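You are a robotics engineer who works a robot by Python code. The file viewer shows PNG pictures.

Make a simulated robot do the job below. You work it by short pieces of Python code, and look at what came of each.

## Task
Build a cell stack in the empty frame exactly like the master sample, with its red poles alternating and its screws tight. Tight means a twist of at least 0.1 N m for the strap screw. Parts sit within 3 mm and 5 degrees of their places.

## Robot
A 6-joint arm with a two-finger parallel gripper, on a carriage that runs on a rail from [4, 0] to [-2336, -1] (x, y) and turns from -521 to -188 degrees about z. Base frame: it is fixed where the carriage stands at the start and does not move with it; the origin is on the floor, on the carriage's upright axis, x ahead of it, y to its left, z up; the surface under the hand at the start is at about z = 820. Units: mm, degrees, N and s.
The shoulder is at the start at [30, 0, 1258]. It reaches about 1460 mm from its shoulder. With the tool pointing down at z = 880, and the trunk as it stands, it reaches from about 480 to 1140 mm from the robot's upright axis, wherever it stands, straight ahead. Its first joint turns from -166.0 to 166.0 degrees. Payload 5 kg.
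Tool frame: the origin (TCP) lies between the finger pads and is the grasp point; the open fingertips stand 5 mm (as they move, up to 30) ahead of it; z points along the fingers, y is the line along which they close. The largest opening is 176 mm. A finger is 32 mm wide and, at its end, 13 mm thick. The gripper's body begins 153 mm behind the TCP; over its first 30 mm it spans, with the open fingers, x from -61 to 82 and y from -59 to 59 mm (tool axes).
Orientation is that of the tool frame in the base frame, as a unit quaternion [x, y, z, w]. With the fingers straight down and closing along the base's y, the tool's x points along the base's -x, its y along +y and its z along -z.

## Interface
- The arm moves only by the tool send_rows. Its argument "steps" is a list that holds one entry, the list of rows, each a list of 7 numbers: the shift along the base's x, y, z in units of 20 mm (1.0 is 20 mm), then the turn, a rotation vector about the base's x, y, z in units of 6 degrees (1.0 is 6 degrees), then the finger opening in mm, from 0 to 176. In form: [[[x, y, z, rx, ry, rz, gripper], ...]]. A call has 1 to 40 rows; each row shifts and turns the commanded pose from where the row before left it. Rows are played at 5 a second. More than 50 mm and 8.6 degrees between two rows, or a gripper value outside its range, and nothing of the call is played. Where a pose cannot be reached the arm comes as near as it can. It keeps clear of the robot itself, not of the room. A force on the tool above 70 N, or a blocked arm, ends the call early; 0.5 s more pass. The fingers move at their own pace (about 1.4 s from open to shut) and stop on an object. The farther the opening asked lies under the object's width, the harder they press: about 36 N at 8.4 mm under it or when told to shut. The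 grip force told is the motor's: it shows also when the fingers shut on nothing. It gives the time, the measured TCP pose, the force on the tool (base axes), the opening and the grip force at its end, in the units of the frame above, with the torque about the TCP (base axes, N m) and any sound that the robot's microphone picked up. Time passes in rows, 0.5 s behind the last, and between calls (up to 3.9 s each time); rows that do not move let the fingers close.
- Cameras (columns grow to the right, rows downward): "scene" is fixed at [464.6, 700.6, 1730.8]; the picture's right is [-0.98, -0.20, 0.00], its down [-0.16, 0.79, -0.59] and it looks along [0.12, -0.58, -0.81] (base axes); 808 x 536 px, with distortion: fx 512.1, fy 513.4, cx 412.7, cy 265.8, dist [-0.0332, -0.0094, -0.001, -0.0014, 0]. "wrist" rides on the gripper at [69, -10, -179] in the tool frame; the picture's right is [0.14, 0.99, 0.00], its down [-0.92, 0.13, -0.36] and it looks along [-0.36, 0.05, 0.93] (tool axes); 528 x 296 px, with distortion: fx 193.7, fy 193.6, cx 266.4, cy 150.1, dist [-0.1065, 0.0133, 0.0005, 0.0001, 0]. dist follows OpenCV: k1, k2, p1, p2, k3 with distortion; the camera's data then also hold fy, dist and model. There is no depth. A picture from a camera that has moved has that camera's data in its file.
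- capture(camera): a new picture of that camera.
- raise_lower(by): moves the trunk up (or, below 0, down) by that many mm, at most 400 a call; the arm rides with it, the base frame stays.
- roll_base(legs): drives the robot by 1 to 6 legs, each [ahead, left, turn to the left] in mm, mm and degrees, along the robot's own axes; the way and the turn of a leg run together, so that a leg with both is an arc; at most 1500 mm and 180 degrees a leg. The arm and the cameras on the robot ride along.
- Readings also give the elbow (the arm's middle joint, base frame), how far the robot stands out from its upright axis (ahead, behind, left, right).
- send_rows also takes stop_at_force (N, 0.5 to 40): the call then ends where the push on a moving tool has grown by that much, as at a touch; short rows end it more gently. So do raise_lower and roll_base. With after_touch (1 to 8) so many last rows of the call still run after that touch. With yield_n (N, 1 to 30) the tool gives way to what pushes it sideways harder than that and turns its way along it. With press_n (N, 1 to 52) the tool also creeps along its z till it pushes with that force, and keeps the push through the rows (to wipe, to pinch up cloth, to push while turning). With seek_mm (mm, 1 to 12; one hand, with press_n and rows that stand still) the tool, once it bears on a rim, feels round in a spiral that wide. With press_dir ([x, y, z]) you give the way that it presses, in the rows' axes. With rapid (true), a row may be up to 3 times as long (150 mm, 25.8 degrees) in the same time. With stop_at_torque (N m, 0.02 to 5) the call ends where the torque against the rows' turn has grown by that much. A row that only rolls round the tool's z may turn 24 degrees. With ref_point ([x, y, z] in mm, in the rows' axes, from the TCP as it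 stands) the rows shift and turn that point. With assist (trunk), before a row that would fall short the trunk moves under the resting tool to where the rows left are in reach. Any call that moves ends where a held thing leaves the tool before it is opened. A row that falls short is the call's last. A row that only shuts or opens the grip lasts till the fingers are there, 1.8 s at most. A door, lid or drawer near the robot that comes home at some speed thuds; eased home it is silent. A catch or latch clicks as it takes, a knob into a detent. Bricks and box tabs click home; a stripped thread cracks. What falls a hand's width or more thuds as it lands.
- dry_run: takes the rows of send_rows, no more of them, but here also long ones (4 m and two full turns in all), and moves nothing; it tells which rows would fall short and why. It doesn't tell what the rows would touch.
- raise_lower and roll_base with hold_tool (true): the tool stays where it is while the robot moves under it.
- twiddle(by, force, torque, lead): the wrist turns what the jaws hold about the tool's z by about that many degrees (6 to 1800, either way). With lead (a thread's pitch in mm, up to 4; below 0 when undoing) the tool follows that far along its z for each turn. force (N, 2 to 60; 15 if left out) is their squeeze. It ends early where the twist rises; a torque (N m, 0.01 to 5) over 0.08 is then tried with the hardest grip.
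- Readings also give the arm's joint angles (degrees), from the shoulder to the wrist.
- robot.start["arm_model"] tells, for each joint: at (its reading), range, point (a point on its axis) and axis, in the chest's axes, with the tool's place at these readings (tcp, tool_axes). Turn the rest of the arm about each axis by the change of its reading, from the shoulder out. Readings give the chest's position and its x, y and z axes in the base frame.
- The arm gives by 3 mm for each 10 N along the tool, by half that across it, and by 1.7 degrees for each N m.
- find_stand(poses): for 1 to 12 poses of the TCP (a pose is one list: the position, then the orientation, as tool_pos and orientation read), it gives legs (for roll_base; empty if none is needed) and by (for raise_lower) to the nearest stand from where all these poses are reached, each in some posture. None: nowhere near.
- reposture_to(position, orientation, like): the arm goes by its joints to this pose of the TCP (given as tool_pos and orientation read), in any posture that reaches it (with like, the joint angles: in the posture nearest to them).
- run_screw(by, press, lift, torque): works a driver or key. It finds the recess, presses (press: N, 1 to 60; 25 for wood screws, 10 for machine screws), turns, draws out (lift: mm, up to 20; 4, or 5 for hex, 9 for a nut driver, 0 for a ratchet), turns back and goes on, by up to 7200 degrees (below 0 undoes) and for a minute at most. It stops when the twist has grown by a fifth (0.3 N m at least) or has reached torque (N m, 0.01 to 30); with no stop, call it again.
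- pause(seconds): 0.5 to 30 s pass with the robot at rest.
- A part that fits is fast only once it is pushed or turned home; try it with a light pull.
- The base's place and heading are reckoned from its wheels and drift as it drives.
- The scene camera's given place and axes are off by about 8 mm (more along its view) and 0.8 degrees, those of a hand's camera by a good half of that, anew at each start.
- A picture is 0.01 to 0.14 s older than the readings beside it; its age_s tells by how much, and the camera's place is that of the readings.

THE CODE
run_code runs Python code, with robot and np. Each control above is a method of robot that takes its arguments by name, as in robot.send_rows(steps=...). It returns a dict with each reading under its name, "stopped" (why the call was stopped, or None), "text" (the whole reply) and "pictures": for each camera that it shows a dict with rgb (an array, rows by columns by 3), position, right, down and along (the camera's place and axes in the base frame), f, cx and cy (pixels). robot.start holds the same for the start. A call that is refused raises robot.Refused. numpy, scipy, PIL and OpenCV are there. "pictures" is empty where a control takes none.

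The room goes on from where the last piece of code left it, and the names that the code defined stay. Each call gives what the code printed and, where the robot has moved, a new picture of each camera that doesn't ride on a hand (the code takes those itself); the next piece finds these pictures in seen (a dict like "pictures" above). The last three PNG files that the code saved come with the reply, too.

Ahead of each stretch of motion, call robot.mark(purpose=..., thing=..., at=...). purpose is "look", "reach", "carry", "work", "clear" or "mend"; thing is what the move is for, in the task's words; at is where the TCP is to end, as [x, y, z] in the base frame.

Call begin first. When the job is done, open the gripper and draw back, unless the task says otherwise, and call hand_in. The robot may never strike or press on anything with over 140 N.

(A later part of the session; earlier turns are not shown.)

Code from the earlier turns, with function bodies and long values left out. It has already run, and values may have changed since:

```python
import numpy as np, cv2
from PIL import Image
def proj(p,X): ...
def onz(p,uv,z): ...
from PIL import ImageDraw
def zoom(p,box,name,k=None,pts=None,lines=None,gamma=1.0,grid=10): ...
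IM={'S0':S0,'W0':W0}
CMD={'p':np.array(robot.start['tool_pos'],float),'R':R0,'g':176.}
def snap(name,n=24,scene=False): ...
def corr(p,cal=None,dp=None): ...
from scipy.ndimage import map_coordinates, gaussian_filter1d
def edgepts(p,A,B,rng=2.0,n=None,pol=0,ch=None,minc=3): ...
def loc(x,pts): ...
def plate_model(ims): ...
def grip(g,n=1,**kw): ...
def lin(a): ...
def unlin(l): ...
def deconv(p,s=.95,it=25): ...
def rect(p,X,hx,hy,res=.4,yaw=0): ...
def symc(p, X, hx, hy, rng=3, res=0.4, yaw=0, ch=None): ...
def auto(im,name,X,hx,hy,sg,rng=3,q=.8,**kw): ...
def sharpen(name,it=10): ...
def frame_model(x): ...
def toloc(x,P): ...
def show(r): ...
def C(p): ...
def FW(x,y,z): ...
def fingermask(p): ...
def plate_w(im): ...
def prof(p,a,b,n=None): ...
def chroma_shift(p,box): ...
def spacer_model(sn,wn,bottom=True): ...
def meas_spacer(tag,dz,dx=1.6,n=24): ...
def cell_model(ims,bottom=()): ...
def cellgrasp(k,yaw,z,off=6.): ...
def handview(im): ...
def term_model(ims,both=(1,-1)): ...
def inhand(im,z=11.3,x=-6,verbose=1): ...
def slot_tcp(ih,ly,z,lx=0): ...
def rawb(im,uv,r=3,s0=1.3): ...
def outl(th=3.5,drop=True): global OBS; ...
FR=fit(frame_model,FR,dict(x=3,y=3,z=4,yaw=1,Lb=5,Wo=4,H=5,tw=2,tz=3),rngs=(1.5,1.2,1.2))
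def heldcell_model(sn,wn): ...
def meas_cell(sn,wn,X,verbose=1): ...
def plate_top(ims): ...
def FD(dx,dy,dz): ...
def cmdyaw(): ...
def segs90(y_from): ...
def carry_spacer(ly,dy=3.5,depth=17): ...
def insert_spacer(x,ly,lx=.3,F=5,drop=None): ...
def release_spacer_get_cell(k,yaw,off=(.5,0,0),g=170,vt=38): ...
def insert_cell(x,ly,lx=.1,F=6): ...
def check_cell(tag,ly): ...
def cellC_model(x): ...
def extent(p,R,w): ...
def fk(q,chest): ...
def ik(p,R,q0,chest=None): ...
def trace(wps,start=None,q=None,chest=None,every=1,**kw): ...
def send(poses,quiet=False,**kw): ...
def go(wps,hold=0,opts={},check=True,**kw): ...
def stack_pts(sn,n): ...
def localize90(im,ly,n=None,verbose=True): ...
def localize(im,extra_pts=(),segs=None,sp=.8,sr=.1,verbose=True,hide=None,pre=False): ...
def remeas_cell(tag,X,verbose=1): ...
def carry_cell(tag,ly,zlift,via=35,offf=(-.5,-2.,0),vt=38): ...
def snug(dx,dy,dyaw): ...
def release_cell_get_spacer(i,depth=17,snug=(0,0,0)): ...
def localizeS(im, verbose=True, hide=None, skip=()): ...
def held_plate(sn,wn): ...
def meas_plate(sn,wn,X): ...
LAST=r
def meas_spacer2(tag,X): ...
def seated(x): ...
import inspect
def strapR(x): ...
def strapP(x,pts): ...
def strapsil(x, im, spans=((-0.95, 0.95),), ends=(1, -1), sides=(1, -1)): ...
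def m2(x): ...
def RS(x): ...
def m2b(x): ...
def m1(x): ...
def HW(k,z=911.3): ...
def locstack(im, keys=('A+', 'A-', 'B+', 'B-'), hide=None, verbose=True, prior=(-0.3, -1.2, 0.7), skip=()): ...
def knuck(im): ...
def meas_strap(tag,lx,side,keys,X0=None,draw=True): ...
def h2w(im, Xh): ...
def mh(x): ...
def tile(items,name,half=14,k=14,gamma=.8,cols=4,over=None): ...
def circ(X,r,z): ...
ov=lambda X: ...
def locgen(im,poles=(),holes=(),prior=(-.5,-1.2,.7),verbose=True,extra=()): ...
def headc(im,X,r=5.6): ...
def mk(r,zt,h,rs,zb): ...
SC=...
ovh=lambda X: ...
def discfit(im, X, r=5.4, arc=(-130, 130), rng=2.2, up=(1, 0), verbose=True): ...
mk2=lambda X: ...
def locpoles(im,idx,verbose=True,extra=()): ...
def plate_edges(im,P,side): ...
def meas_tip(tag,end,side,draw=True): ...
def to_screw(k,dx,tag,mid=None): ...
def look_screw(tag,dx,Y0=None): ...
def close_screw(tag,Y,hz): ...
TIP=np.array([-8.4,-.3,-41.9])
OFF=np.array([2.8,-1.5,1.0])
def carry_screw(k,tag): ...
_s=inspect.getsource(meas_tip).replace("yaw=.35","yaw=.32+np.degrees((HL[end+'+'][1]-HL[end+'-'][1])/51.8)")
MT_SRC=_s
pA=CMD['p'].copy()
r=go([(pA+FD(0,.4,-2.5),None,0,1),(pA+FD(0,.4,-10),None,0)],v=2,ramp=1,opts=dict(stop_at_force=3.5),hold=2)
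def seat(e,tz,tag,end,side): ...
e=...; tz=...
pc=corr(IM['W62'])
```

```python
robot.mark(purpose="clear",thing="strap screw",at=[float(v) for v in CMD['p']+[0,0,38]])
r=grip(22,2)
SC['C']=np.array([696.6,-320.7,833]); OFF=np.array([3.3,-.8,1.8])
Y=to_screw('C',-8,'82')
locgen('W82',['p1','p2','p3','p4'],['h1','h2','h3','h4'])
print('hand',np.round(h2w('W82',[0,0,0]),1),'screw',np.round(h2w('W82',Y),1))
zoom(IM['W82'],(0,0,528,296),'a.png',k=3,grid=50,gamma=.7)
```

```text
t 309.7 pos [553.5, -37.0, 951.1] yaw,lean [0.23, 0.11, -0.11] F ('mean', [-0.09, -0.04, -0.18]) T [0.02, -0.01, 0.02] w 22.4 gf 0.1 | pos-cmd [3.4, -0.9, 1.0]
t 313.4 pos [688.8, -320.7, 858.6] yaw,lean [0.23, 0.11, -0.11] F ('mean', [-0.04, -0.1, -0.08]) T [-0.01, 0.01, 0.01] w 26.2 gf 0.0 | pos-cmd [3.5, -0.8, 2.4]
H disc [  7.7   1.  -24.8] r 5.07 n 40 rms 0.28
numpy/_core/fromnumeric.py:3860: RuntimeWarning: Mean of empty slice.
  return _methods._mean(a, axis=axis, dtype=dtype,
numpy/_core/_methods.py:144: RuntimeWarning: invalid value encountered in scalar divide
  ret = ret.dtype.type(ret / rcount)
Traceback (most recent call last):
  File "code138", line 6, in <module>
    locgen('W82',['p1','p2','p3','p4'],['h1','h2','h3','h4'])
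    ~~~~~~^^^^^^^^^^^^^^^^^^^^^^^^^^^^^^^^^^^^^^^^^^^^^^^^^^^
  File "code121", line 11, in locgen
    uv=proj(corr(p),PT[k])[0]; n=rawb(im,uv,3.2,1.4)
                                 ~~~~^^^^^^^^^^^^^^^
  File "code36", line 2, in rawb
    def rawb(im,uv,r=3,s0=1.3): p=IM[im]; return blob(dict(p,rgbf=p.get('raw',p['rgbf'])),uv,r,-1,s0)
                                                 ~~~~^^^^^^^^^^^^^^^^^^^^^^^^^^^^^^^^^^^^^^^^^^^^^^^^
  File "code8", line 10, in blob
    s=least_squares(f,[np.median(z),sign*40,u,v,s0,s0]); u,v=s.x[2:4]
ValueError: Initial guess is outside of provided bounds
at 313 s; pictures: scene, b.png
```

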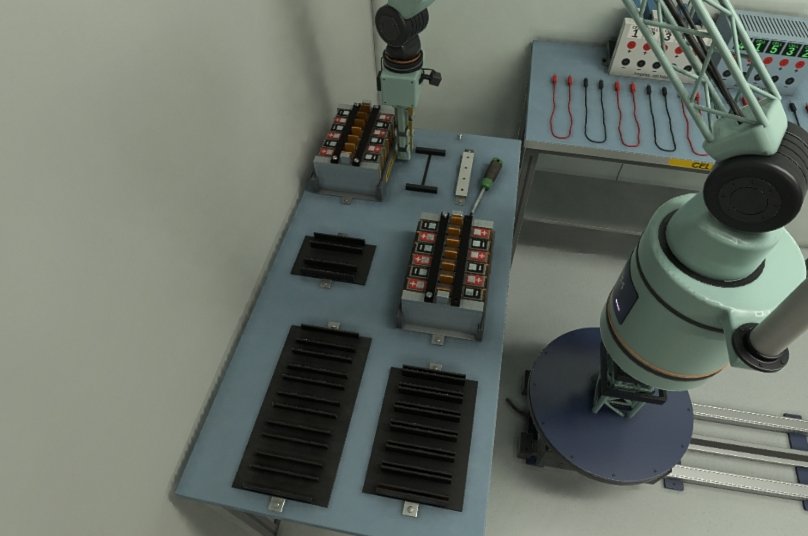

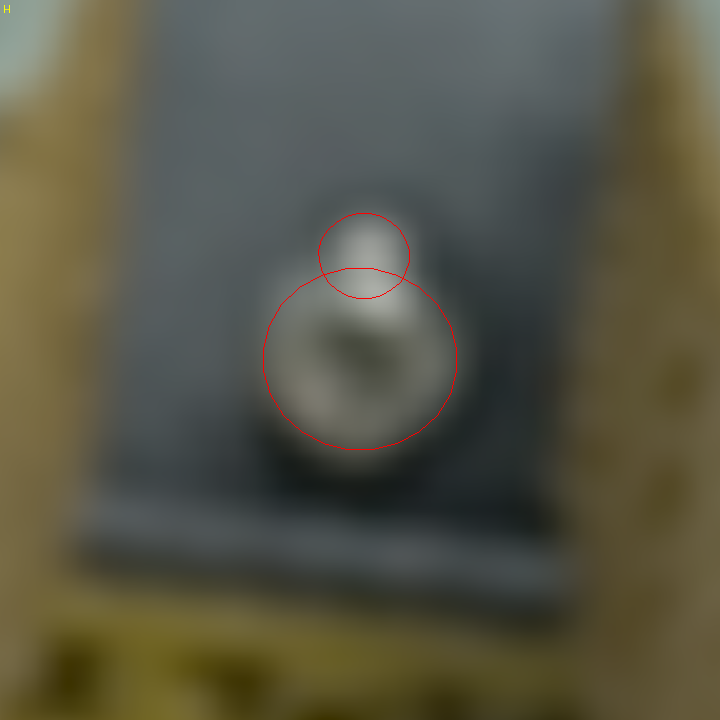

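```python
r=go([(CMD['p']+[0,.9,0],None,19)],v=2,ramp=1,hold=2)
Y=look_screw('83',-8,[7.7,0.1,-24.8])
hz=LAST['tool_pos'][2]-.4
if abs(Y[1])<.8:
    Yh=Y.copy(); r,Y2=close_screw('84',Y*[1,0 if abs(Y[1])<.5 else 1,1],hz)
```

```text
t 314.4 pos [688.8, -320.7, 858.6] yaw,lean [0.23, 0.11, -0.11] F ('mean', [0.28, -0.09, 0.18]) T [-0.01, 0.03, 0.0] w 19.3 gf 0.0 | pos-cmd [3.5, -1.7, 2.4]
H disc [  7.8   0.7 -24.8] r 5.09 n 40 rms 0.1
t 315.9 pos [687.9, -319.7, 857.6] yaw,lean [0.34, 0.11, -0.11] F ('mean', [0.19, 0.25, -0.18]) T [0.0, -0.03, -0.02] w 10.8 gf 35.4 | pos-cmd [2.6, -1.4, 1.4]
H disc [  8.5   0.2 -24.7] r 4.13 n 40 rms 0.18
at 316 s; pictures: scene, b.png
```

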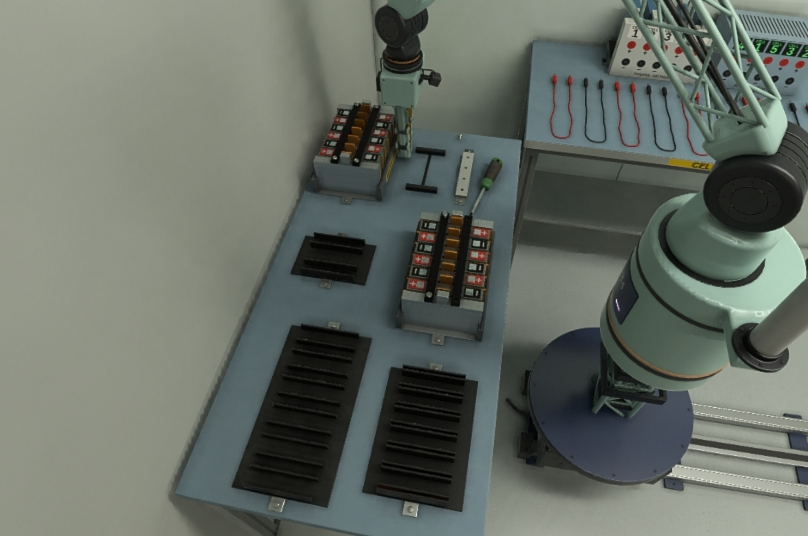

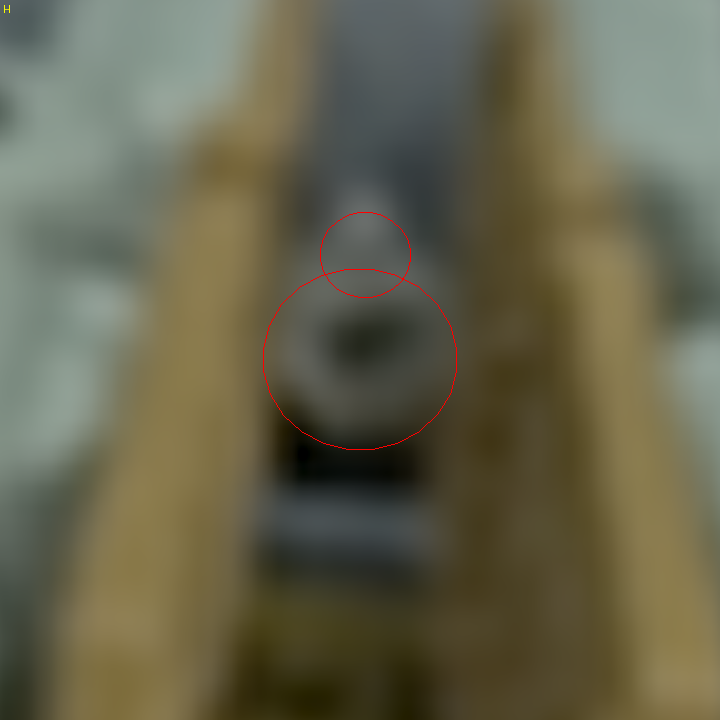

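```python
TIP=np.array([7.4,.1,-41.3])
def plate_edges(im,P,side):
    def m(x):
        L,T=x['L'],x['T']; s=side
        return [(im,*loc(x,[(*a,0),(*b,0)]),dict(minc=2)) for a,b in [((s*(L-3),-T),(s*57,-T)),((s*(L-3),T),(s*57,T)),((s*L,-T+2),(s*L,T-2))]]
    return m
_s=MT_SRC.replace("[(1,0),(2,0),(3,0),(4,0),(2,1),(3,1)]","[(1,0),(2,0),(3,0),(4,0),(0,1),(1,1),(2,1)]").replace("[(0,0),(1,0),(2,0),(3,0),(2,1),(3,1)]","[(1,0),(2,0),(3,0),(4,0),(3,1),(4,1)]").replace("(225,30,305,160)","(215,75,315,185)"); exec(_s)
OFF=np.array([2.8-1.0,-1.5,1.3])
e,tz=carry_screw('B-','85')
zoom(IM['W85'],(70,20,340,250),'b.png',k=5,grid=50,gamma=.7)
```

```text
t 320.4 pos [484.5, 167.1, 962.6] yaw,lean [0.23, 0.12, -0.23] F ('mean', [0.1, 0.06, -0.62]) T [-0.04, -0.02, 0.01] w 10.8 gf 35.3 | pos-cmd [2.2, -2.3, -0.4]
W85 dp [-1.66, -1.72, 2.81, 0.13, 0.01, 0.0] [('*', [0.1, 0.0]), ('*', [-0.3, 0.2]), ('*', [-0.0, 0.2]), ('*', [0.1, -0.2]), ('*', [0.1, 0.1]), ('*', [-0.0, -0.2]), ('*', [-0.2, -0.2])]
plate shift [-0.9  0.5] T 10.41 tip z 920.3 hole - tip [-0.2  1.8]
a.png k 9 origin 215 75
b.png k 5 origin 70 20
at 320 s; pictures: scene, a.png, b.png
```

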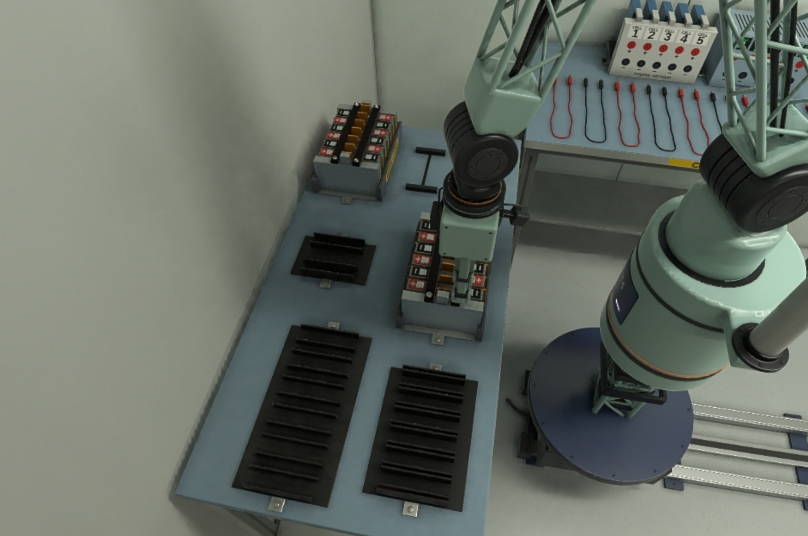

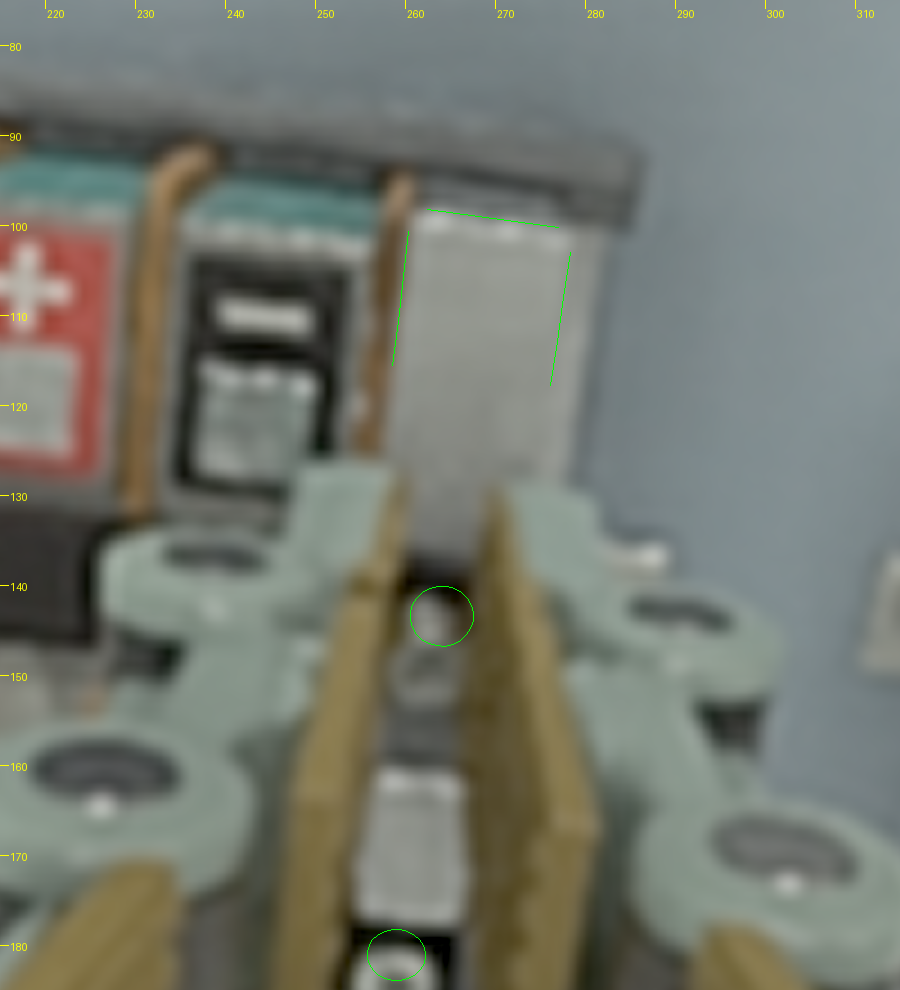

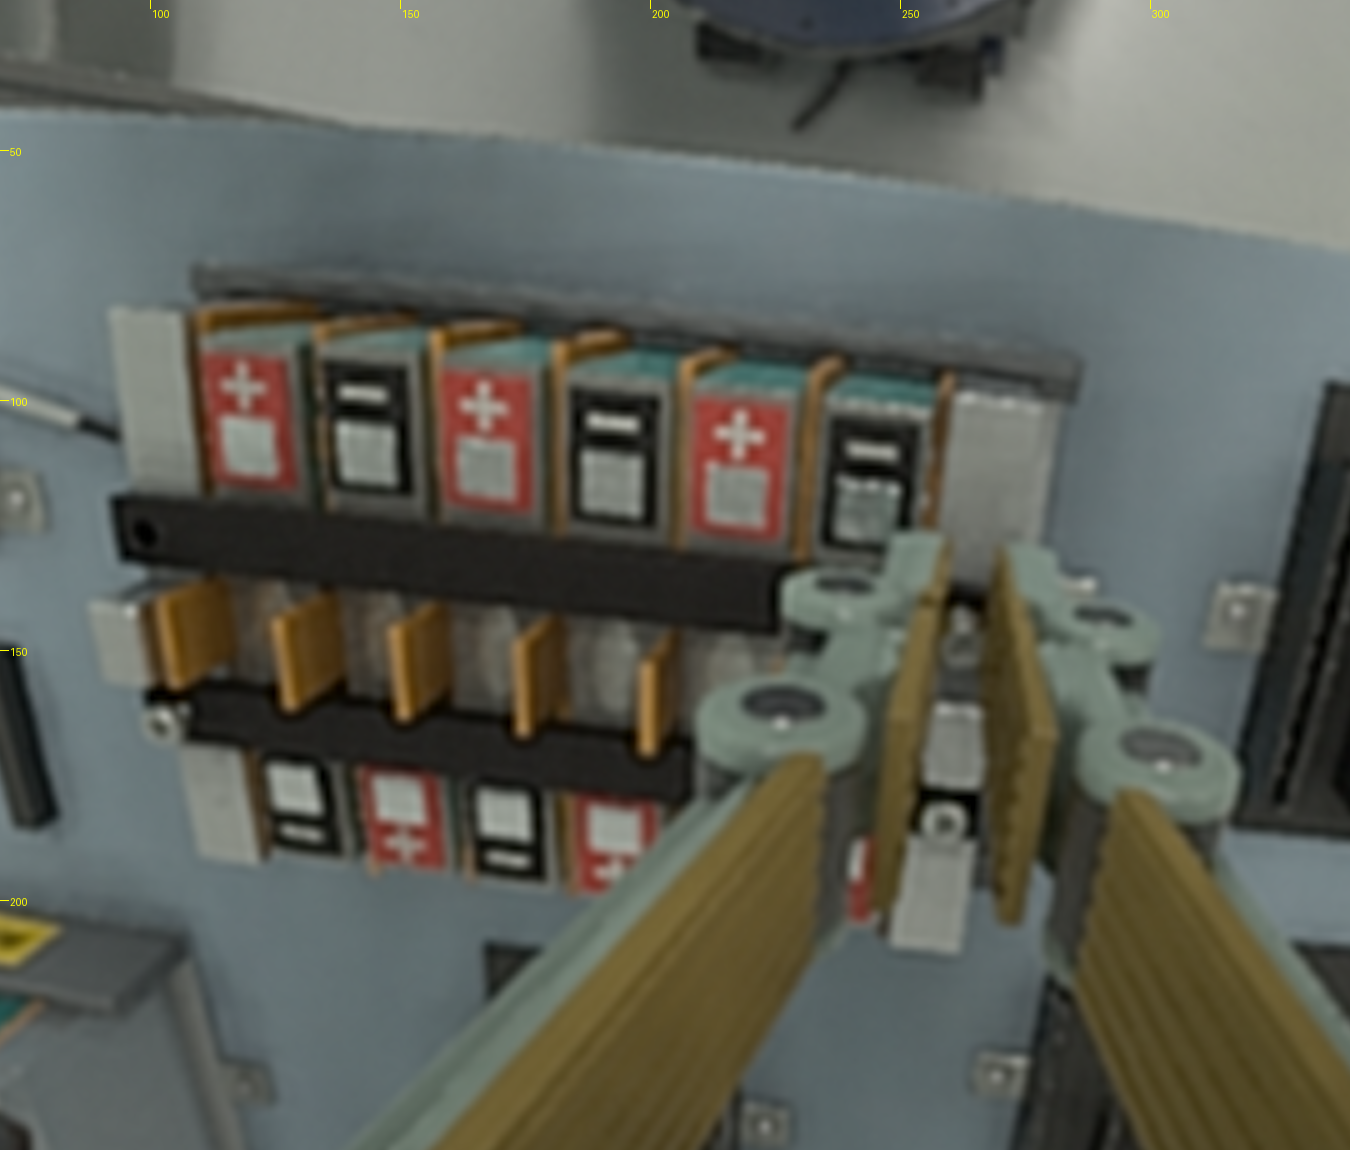

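```python
def prof(im,lx0,lx1,ly0,ly1,z):
    ys=np.arange(ly0,ly1,.1); xs=np.linspace(lx0,lx1,12); pc=corr(IM[im]); img=IM[im].get('raw',IM[im]['rgbf'])
    out=0
    for x in xs:
        uv=proj(pc,[FW(x,y,z) for y in ys]); out=out+np.stack([map_coordinates(img[...,c],uv.T[::-1],order=3) for c in range(3)],1)
    return ys,out/len(xs)
import matplotlib; matplotlib.use('Agg'); import matplotlib.pyplot as plt
fig,ax=plt.subplots(2,1,figsize=(14,9))
for im in ['W73','W74','W85','W53']:
    ys,v=prof(im,-74,-70,55,125,911.3); ax[0].plot(ys,v[:,2],label=im)
    ys,v=prof(im,-64,-61,55,125,910.5); ax[1].plot(ys,v[:,2],label=im)
for a in ax: a.grid(); a.legend(); a.set_xticks(np.arange(55,126,2.5))
plt.tight_layout(); plt.savefig('a.png',dpi=100); plt.close()
```

```text
Traceback (most recent call last):
  File "code141", line 8, in <module>
    import matplotlib; matplotlib.use('Agg'); import matplotlib.pyplot as plt
    ^^^^^^^^^^^^^^^^^
ModuleNotFoundError: No module named 'matplotlib'
at 320 s; pictures: none, as the robot has not moved
```

```python
def rectl(im,lx0,lx1,ly0,ly1,z,res=.06,gamma=.7):
    ys,xs=np.meshgrid(np.arange(ly0,ly1,res),np.arange(lx0,lx1,res)); P=loc(FR,np.c_[xs.ravel(),ys.ravel(),np.full(xs.size,z-FR['z'])]); uv=proj(corr(IM[im]),P).astype(np.float32)
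    a=cv2.remap(IM[im]['rgbf'].astype(np.float32),uv[:,0].reshape(xs.shape),uv[:,1].reshape(xs.shape),cv2.INTER_CUBIC)
    a=Image.fromarray((255*(np.clip(a,0,255)/255)**gamma).astype(np.uint8)); d=ImageDraw.Draw(a); d.text((3,3),im,fill=(255,255,0))
    return a,d,(lambda x,y:((y-ly0)/res,(x-lx0)/res))
ims=[]
for im in ['W73','W74','W85']:
    a,d,f=rectl(im,-82,-58,30,120,911.3)
    for y in(44.7,75.3,92.0,112.0): d.line([f(-82,y),f(-58,y)],fill=(0,255,0))
    d.line([f(-77.75,85),f(-77.75,120)],fill=(0,255,0)); ims.append(np.array(a))
Image.fromarray(np.vstack(ims)).save('a.png')
for im in ['W73','W74','W85','W53']:
    ys,v=prof(im,-74,-62,85,120,911.3); g=gaussian_filter1d(v[:,2],3,order=1)*10
    i=np.argmax(g*(ys<97)); j=np.argmin(g*(ys>107)*(ys<115)); Y,c=symc(IM[im],FW(-62,75,910),6,9,2.5,ch='min'); Y5,c5=symc(IM[im],FW(-62,44.7,910),6,9,2.5,ch='min')
    print(im,'inner',round(ys[i],2),round(g[i],1),'outer',round(ys[j],2),round(g[j],1),'minus',np.round(toloc(FR,Y)[0][:2],2),round(c,2),'plus',np.round(toloc(FR,Y5)[0][:2],2),round(c5,2))
```

```text
W73 inner 91.4 47.1 outer 112.1 -46.1 minus [-62.9  75.4] 0.98 plus [-63.   44.1] 0.98
W74 inner 91.6 47.1 outer 112.3 -47.5 minus [-62.9  75.5] 0.98 plus [-63.   44.3] 0.98
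W85 inner 92.6 20.8 outer 113.2 -2.0 minus [-62.2  75.6] 0.98 plus [-62.3  44.2] 0.98
W53 inner 92.1 29.0 outer 112.8 -21.3 minus [-62.3  76. ] 0.97 plus [-62.4  44.7] 0.99
at 320 s; pictures: a.png
```

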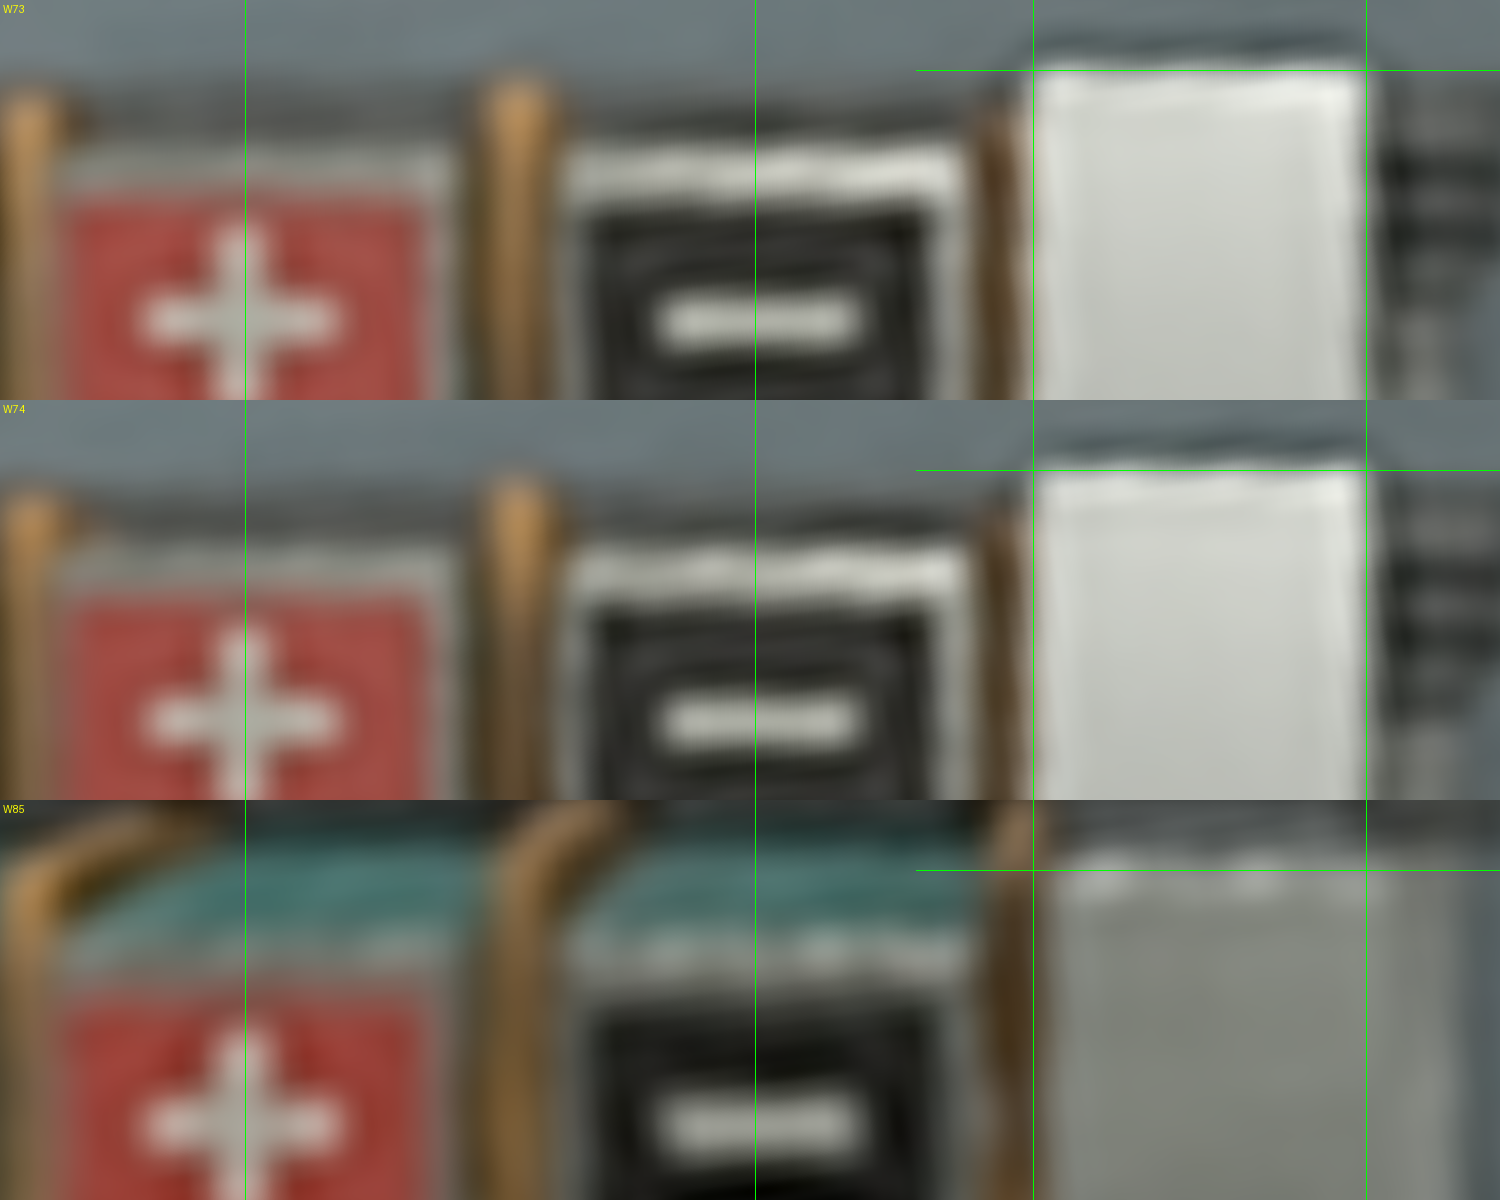

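```python
snap('S85',16,scene=True)
def sedge(im,A,B,rng=2):
    es=edgepts(IM[im],np.array(A),np.array(B),rng,minc=1.5); pc=corr(IM[im])
    return np.mean([toloc(FR,onz(pc,e[1],A[2]))[0] for e in es],0)
for im in ['S53','S56','S61','S68','S72','S85']:
    out=[sedge(im,FW(a,y,z),FW(b,y,z))[1] for a,b,y,z in [(40,74,112.8,911.3),(-74,-58,112.8,911.3),(-8,8,109.8,935.2),(40,74,-113.5,911.3),(-74,-45,-113.5,911.3)]]
    print(im,np.round(out,2))
zoom(IM['S85'],(395,270,495,340),'a.png',k=12,gamma=.7); zoom(IM['S68'],(395,270,495,340),'b.png',k=12,gamma=.7)
```

```text
Traceback (most recent call last):
  File "code143", line 7, in <module>
    out=[sedge(im,FW(a,y,z),FW(b,y,z))[1] for a,b,y,z in [(40,74,112.8,911.3),(-74,-58,112.8,911.3),(-8,8,109.8,935.2),(40,74,-113.5,911.3),(-74,-45,-113.5,911.3)]]
         ~~~~~~~~~~~~~~~~~~~~~~~~~~~~~^^^
IndexError: invalid index to scalar variable.
at 320 s; pictures: none, as the robot has not moved
```

```python
def sedge(im,A,B,rng=2):
    es=edgepts(IM[im],np.array(A),np.array(B),rng,minc=1.5); pc=corr(IM[im])
    return np.mean([toloc(FR,onz(pc,e[1],A[2]))[0] for e in es],0) if es else np.full(3,np.nan)
for im in ['S53','S56','S61','S68','S72','S85']:
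    out=[sedge(im,FW(a,y,z),FW(b,y,z))[1] for a,b,y,z in [(40,74,112.8,911.3),(-74,-58,112.8,911.3),(-8,8,109.8,935.2),(58,74,92.8,911.3),(-74,-58,92.8,911.3),(40,74,-113.5,911.3),(-74,-45,-113.5,911.3)]]
    print(im,np.round(out,2))
zoom(IM['S85'],(395,270,495,340),'a.png',k=12,gamma=.7); zoom(IM['S68'],(395,270,495,340),'b.png',k=12,gamma=.7)
```

```text
S53 [ 112.6  112.7  108.    92.7   92.6    nan -113.3]
S56 [ 112.9  112.7  109.8   92.8   92.6 -114.9 -113.3]
S61 [ 112.6  112.7  109.7   92.7   92.6 -113.4 -113.3]
S68 [ 112.6  112.7  109.9   92.7   92.6 -113.  -113.3]
S72 [ 112.6  112.7  109.7   92.7   92.5 -116.5 -113. ]
S85 [ 113.5  114.2  110.6   93.5   93.8 -112.  -116.6]
a.png k 12 origin 395 270
b.png k 12 origin 395 270
at 320 s; pictures: a.png, b.png
```

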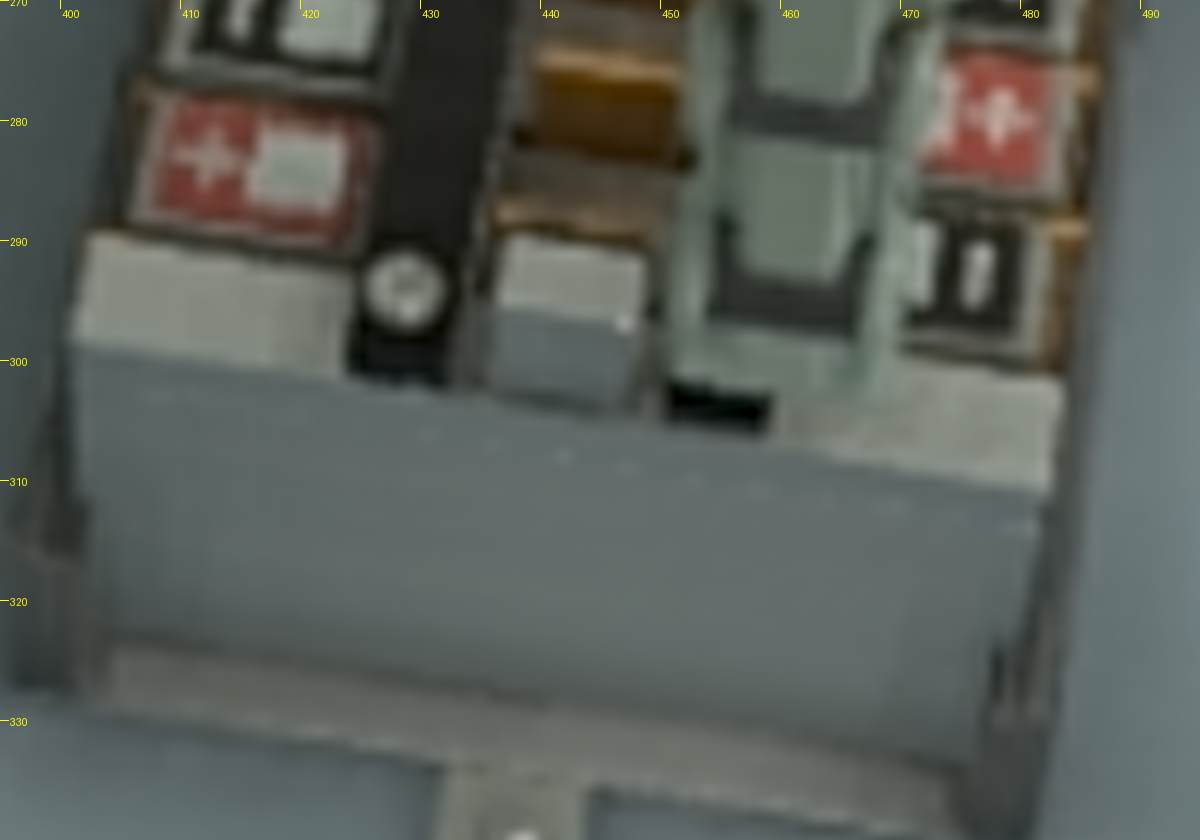

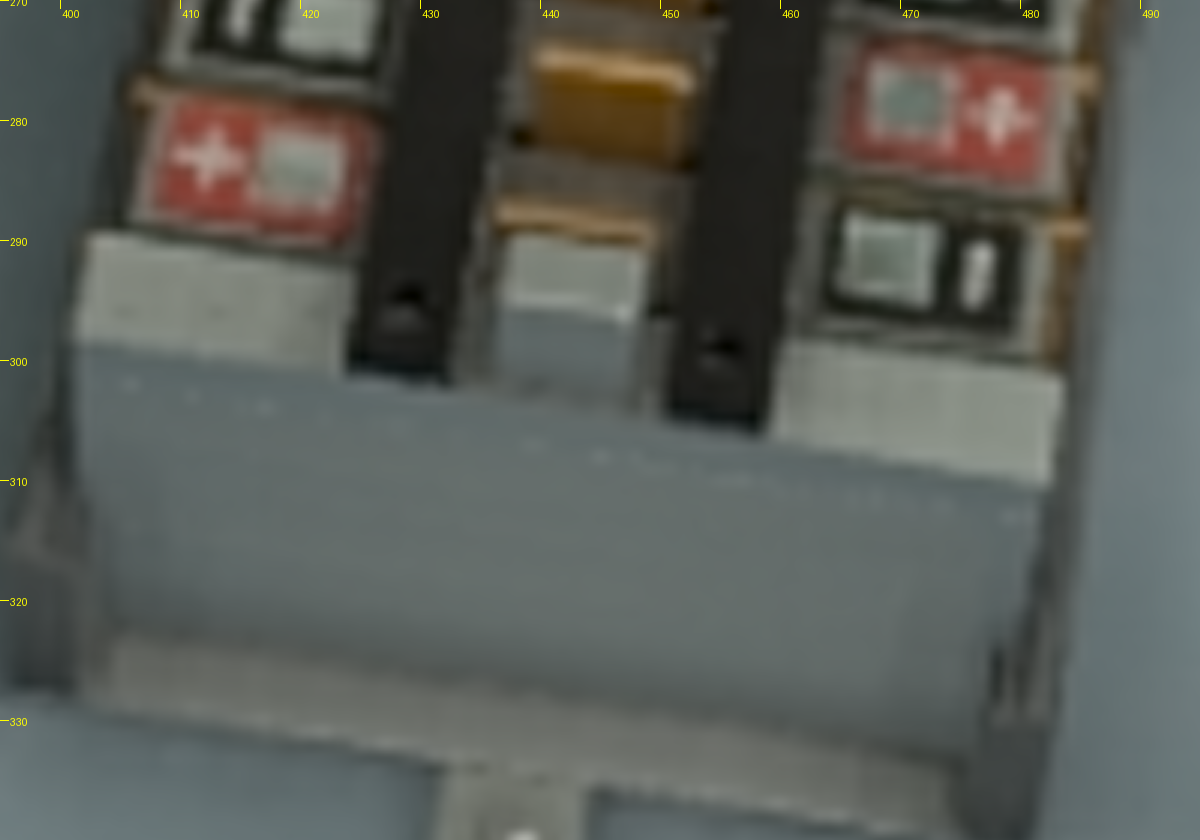

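```python
def meas_tip2(tag,end):
    im='W'+tag; p=snap(im,12); sharpen(im)
    locpoles(im,[(1,0),(2,0),(3,0),(4,0),(0,1),(1,1),(2,1)] if end=='B' else [(1,0),(2,0),(3,0),(4,0),(3,1),(4,1)],verbose=True)
    s=1 if end=='B' else -1
    ys,v=prof(im,-74,-60,*((85,120) if s>0 else (-120,-85)),911.3); g=gaussian_filter1d(v[:,2],3,order=1)*10*s
    i=np.argmax(g*(abs(ys)<97)); j=np.argmin(g*(abs(ys)>109)*(abs(ys)<116))
    Y,c=symc(IM[im],FW(-62,75 if s>0 else -77,910),6,9,2.5,ch='min')
    tip=toloc(FR,h2w(im,TIP))[0]
    print('inner',round(ys[i],2),'outer',round(ys[j],2),round(g[j],1),'mark',np.round(toloc(FR,Y)[0][:2],2),'tip',np.round(tip[:2],2),'z',round(tip[2]+821.18,1))
    zoom(IM[im],(235,85,295,185),'a.png',k=11,gamma=.55)
    return tip,ys[i]
pA=CMD['p'].copy()
r=go([(pA+FD(1.8,.6,0),None,0,.7),(pA+FD(1.8,.6,-6.3),None,0)],v=1.6,ramp=1,opts=dict(stop_at_force=3.5),hold=2)
tip,yi=meas_tip2('86','B')
```

```text
t 322.2 pos [487.2, 169.0, 957.7] yaw,lean [0.23, 0.23, -0.23] F ('mean', [0.11, -0.26, -0.23]) T [-0.02, -0.01, -0.02] w 10.8 gf 35.6 | pos-cmd [3.1, -1.0, 1.0]
W86 dp [-1.53, -1.41, 0.91, 0.08, -0.03, -0.01] [('*', [0.0, -0.0]), ('*', [-0.2, -0.1]), ('*', [0.0, 0.1]), ('*', [0.0, 0.0]), ('*', [0.1, 0.1]), ('*', [0.0, -0.1]), ('*', [-0.1, -0.1])]
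inner 92.8 outer 116.0 -3.9 mark [-62.1  75.4] tip [-24.1 102.4] z 914.6
a.png k 11 origin 235 85
at 322 s; pictures: scene, a.png
```

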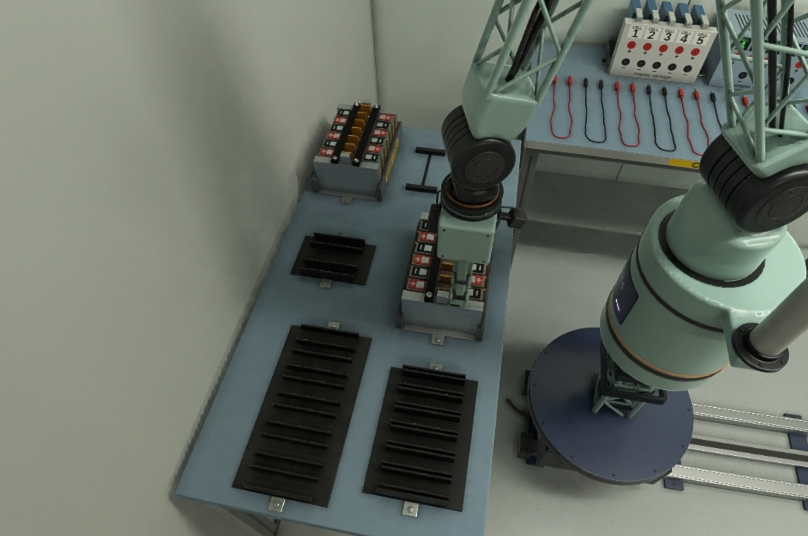

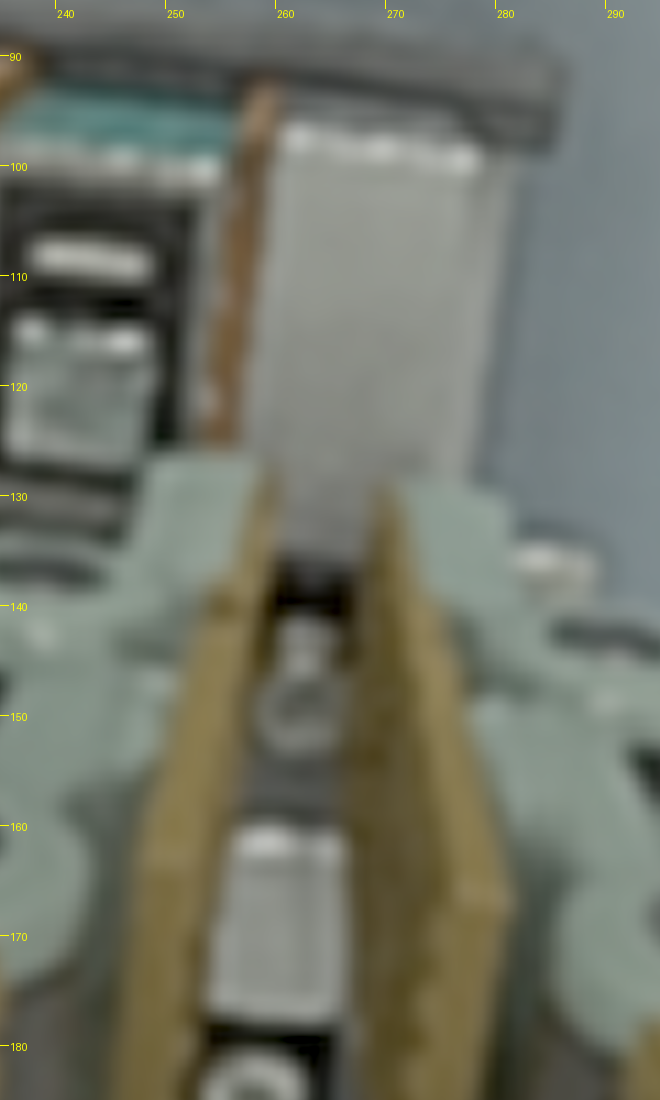

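```python
pA=CMD['p'].copy()
r=go([(pA+FD(-2.0,.3,-1.0),None,0)],v=1.2,ramp=1,opts=dict(stop_at_force=3.5),hold=2)
tip,yi=meas_tip2('87','B')
e=np.array([-26.1,yi+9.95])-tip[:2]; tz=tip[2]+821.18; print(e)
def seat2(e,tz,tag,end):
    pA=CMD['p'].copy()
    r=go([(pA+FD(e[0],e[1],-min(1.0,max(0,tz-912.5))),None,0,.5),(pA+FD(e[0],e[1],907.0-tz),None,0)],v=1.0,ramp=1,opts=dict(stop_at_force=3.5),hold=2)
    return meas_tip2(tag,end)
if not r['stopped'] and np.hypot(*e)<1.3:
    tip,yi=seat2(e*.8,tz,'88','B')
```

```text
t 323.4 pos [484.9, 169.4, 957.8] yaw,lean [0.23, 0.12, -0.23] F ('mean', [-0.22, -0.01, 0.17]) T [0.01, 0.0, -0.02] w 10.8 gf 35.1 | pos-cmd [2.8, -0.9, 2.1]
W87 dp [-1.29, -1.68, 0.93, 0.09, -0.08, -0.01] [('*', [-0.0, 0.1]), ('*', [-0.1, 0.0]), ('*', [0.1, 0.1]), ('*', [0.0, -0.1]), ('*', [0.1, 0.1]), ('*', [-0.1, -0.1]), ('*', [-0.1, -0.2])]
inner 93.0 outer 116.0 -2.5 mark [-62.1  75.4] tip [-25.7 103.7] z 914.5
a.png k 11 origin 235 85
[-0.4 -0.7]
t 325.9 pos [486.1, 167.1, 949.7] yaw,lean [0.23, 0.12, -0.23] F [0.4, -0.4, -4.2] T [0.0, 0.03, 0.0] w 10.6 gf 35.3 | pos-cmd [4.3, -2.6, 1.5]
  > stopped in row 10: the force on the tool changed by as much as was asked; the commanded pose now lies on the row's line, as far along as the tool got
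W88 dp [-0.86, -1.95, 1.8, 0.13, 0.02, 0.0] [('*', [0.0, 0.1]), ('*', [-0.0, 0.1]), ('*', [-0.1, 0.1]), ('*', [0.1, -0.2]), ('*', [0.1, 0.1]), ('*', [-0.1, -0.2]), ('*', [-0.1, -0.2])]
inner 92.6 outer 116.0 -4.3 mark [-62.1  75.4] tip [-25.8 102.9] z 907.8
a.png k 11 origin 235 85
at 326 s; pictures: scene, a.png
```

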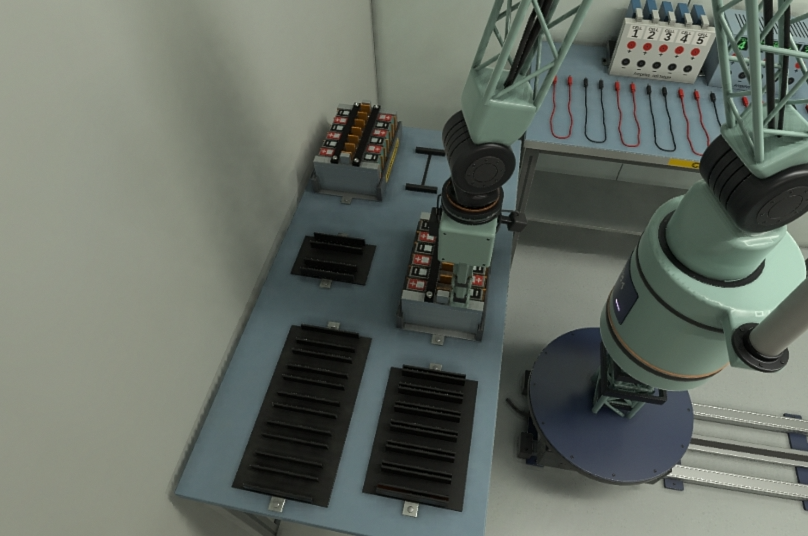

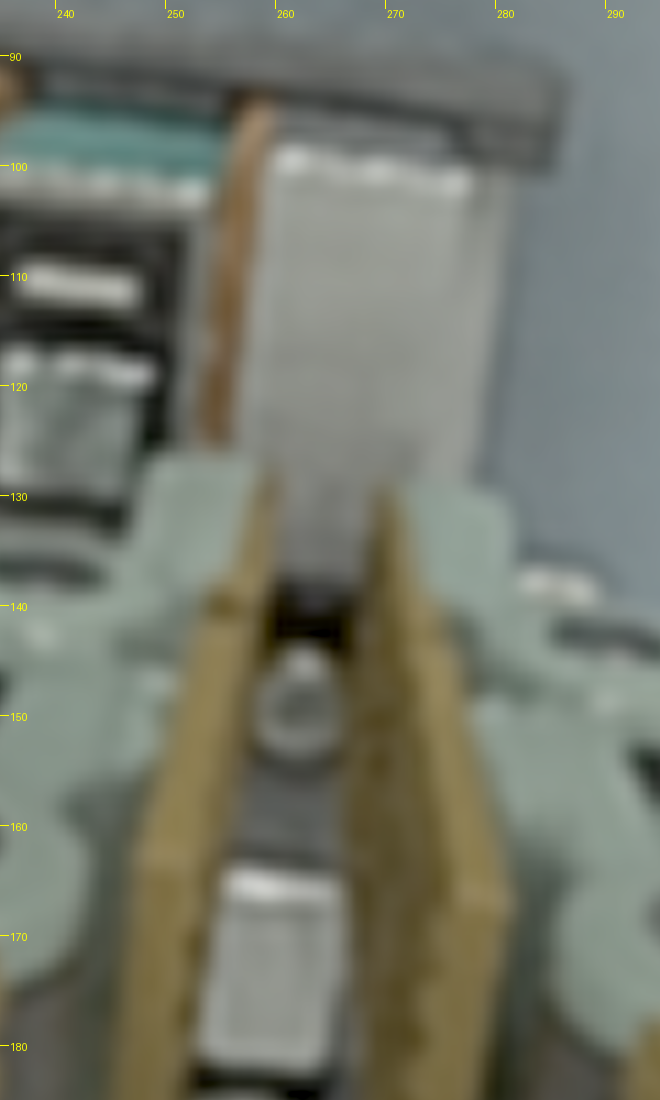

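```python
robot.mark(purpose="clear",thing="strap screw",at=[float(v) for v in CMD['p']+[0,0,38]])
r=grip(22,2)
p=snap('W89',12); sharpen('W89'); handview('W89')
Y=discfit('H',[7.6,0,-24.3],r=5.0,arc=(-120,120))
tile([('H',Y)],'c.png',half=16,k=20,cols=1,over=lambda X:[circ(X,5.4,X[2])],gamma=.6)
locgen('W76',[],['h1','h2','h3','h4'],verbose=False)
uv,c=headc('W76',np.array([556,-417.3,833.5])); print(onz(corr(IM['W76']),uv,833.5),c)
SC['A']=np.array([556.1,-417.4,833]); OFF=np.array([3.3,-1.2,1.8])
Y=to_screw('A',-8,'90')
locgen('W90',[],['h1','h2','h3','h4'])
print('hand',np.round(h2w('W90',[0,0,0]),1),'screw',np.round(h2w('W90',Y),1))
zoom(IM['W90'],(0,0,528,296),'a.png',k=3,grid=50,gamma=.7)
```

```text
t 327.0 pos [484.9, 168.5, 950.8] yaw,lean [0.34, 0.23, -0.23] F ('mean', [-0.39, 0.72, 1.6]) T [-0.02, -0.04, -0.01] w 22.0 gf 0.0 | pos-cmd [3.1, -1.2, 2.6]
H disc [  7.1  -0.9 -24.3] r 5.15 n 40 rms 0.09
[[ 556.9 -417.2  833.5]] 0.43398382424092175
t 331.9 pos [549.2, -418.6, 859.0] yaw,lean [0.23, 0.34, -0.23] F ('mean', [0.41, -0.63, -0.07]) T [0.02, 0.03, 0.0] w 26.8 gf 0.1 | pos-cmd [4.4, -2.4, 2.8]
H disc [  7.2   1.  -24.8] r 5.02 n 40 rms 0.18
W90 dp [-1.19, -0.23, 0.78, -0.09, -0.03, -0.04] [('h1', [-0.0, 0.0]), ('h2', [0.0, 0.0]), ('h3', [-0.0, -0.0]), ('h4', [0.0, -0.0])]
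hand [[ 550.1 -417.4  858.3]] screw [[ 557.4 -416.2  833.5]]
a.png k 3 origin 0 0
at 332 s; pictures: scene, c.png, b.png, a.png
```

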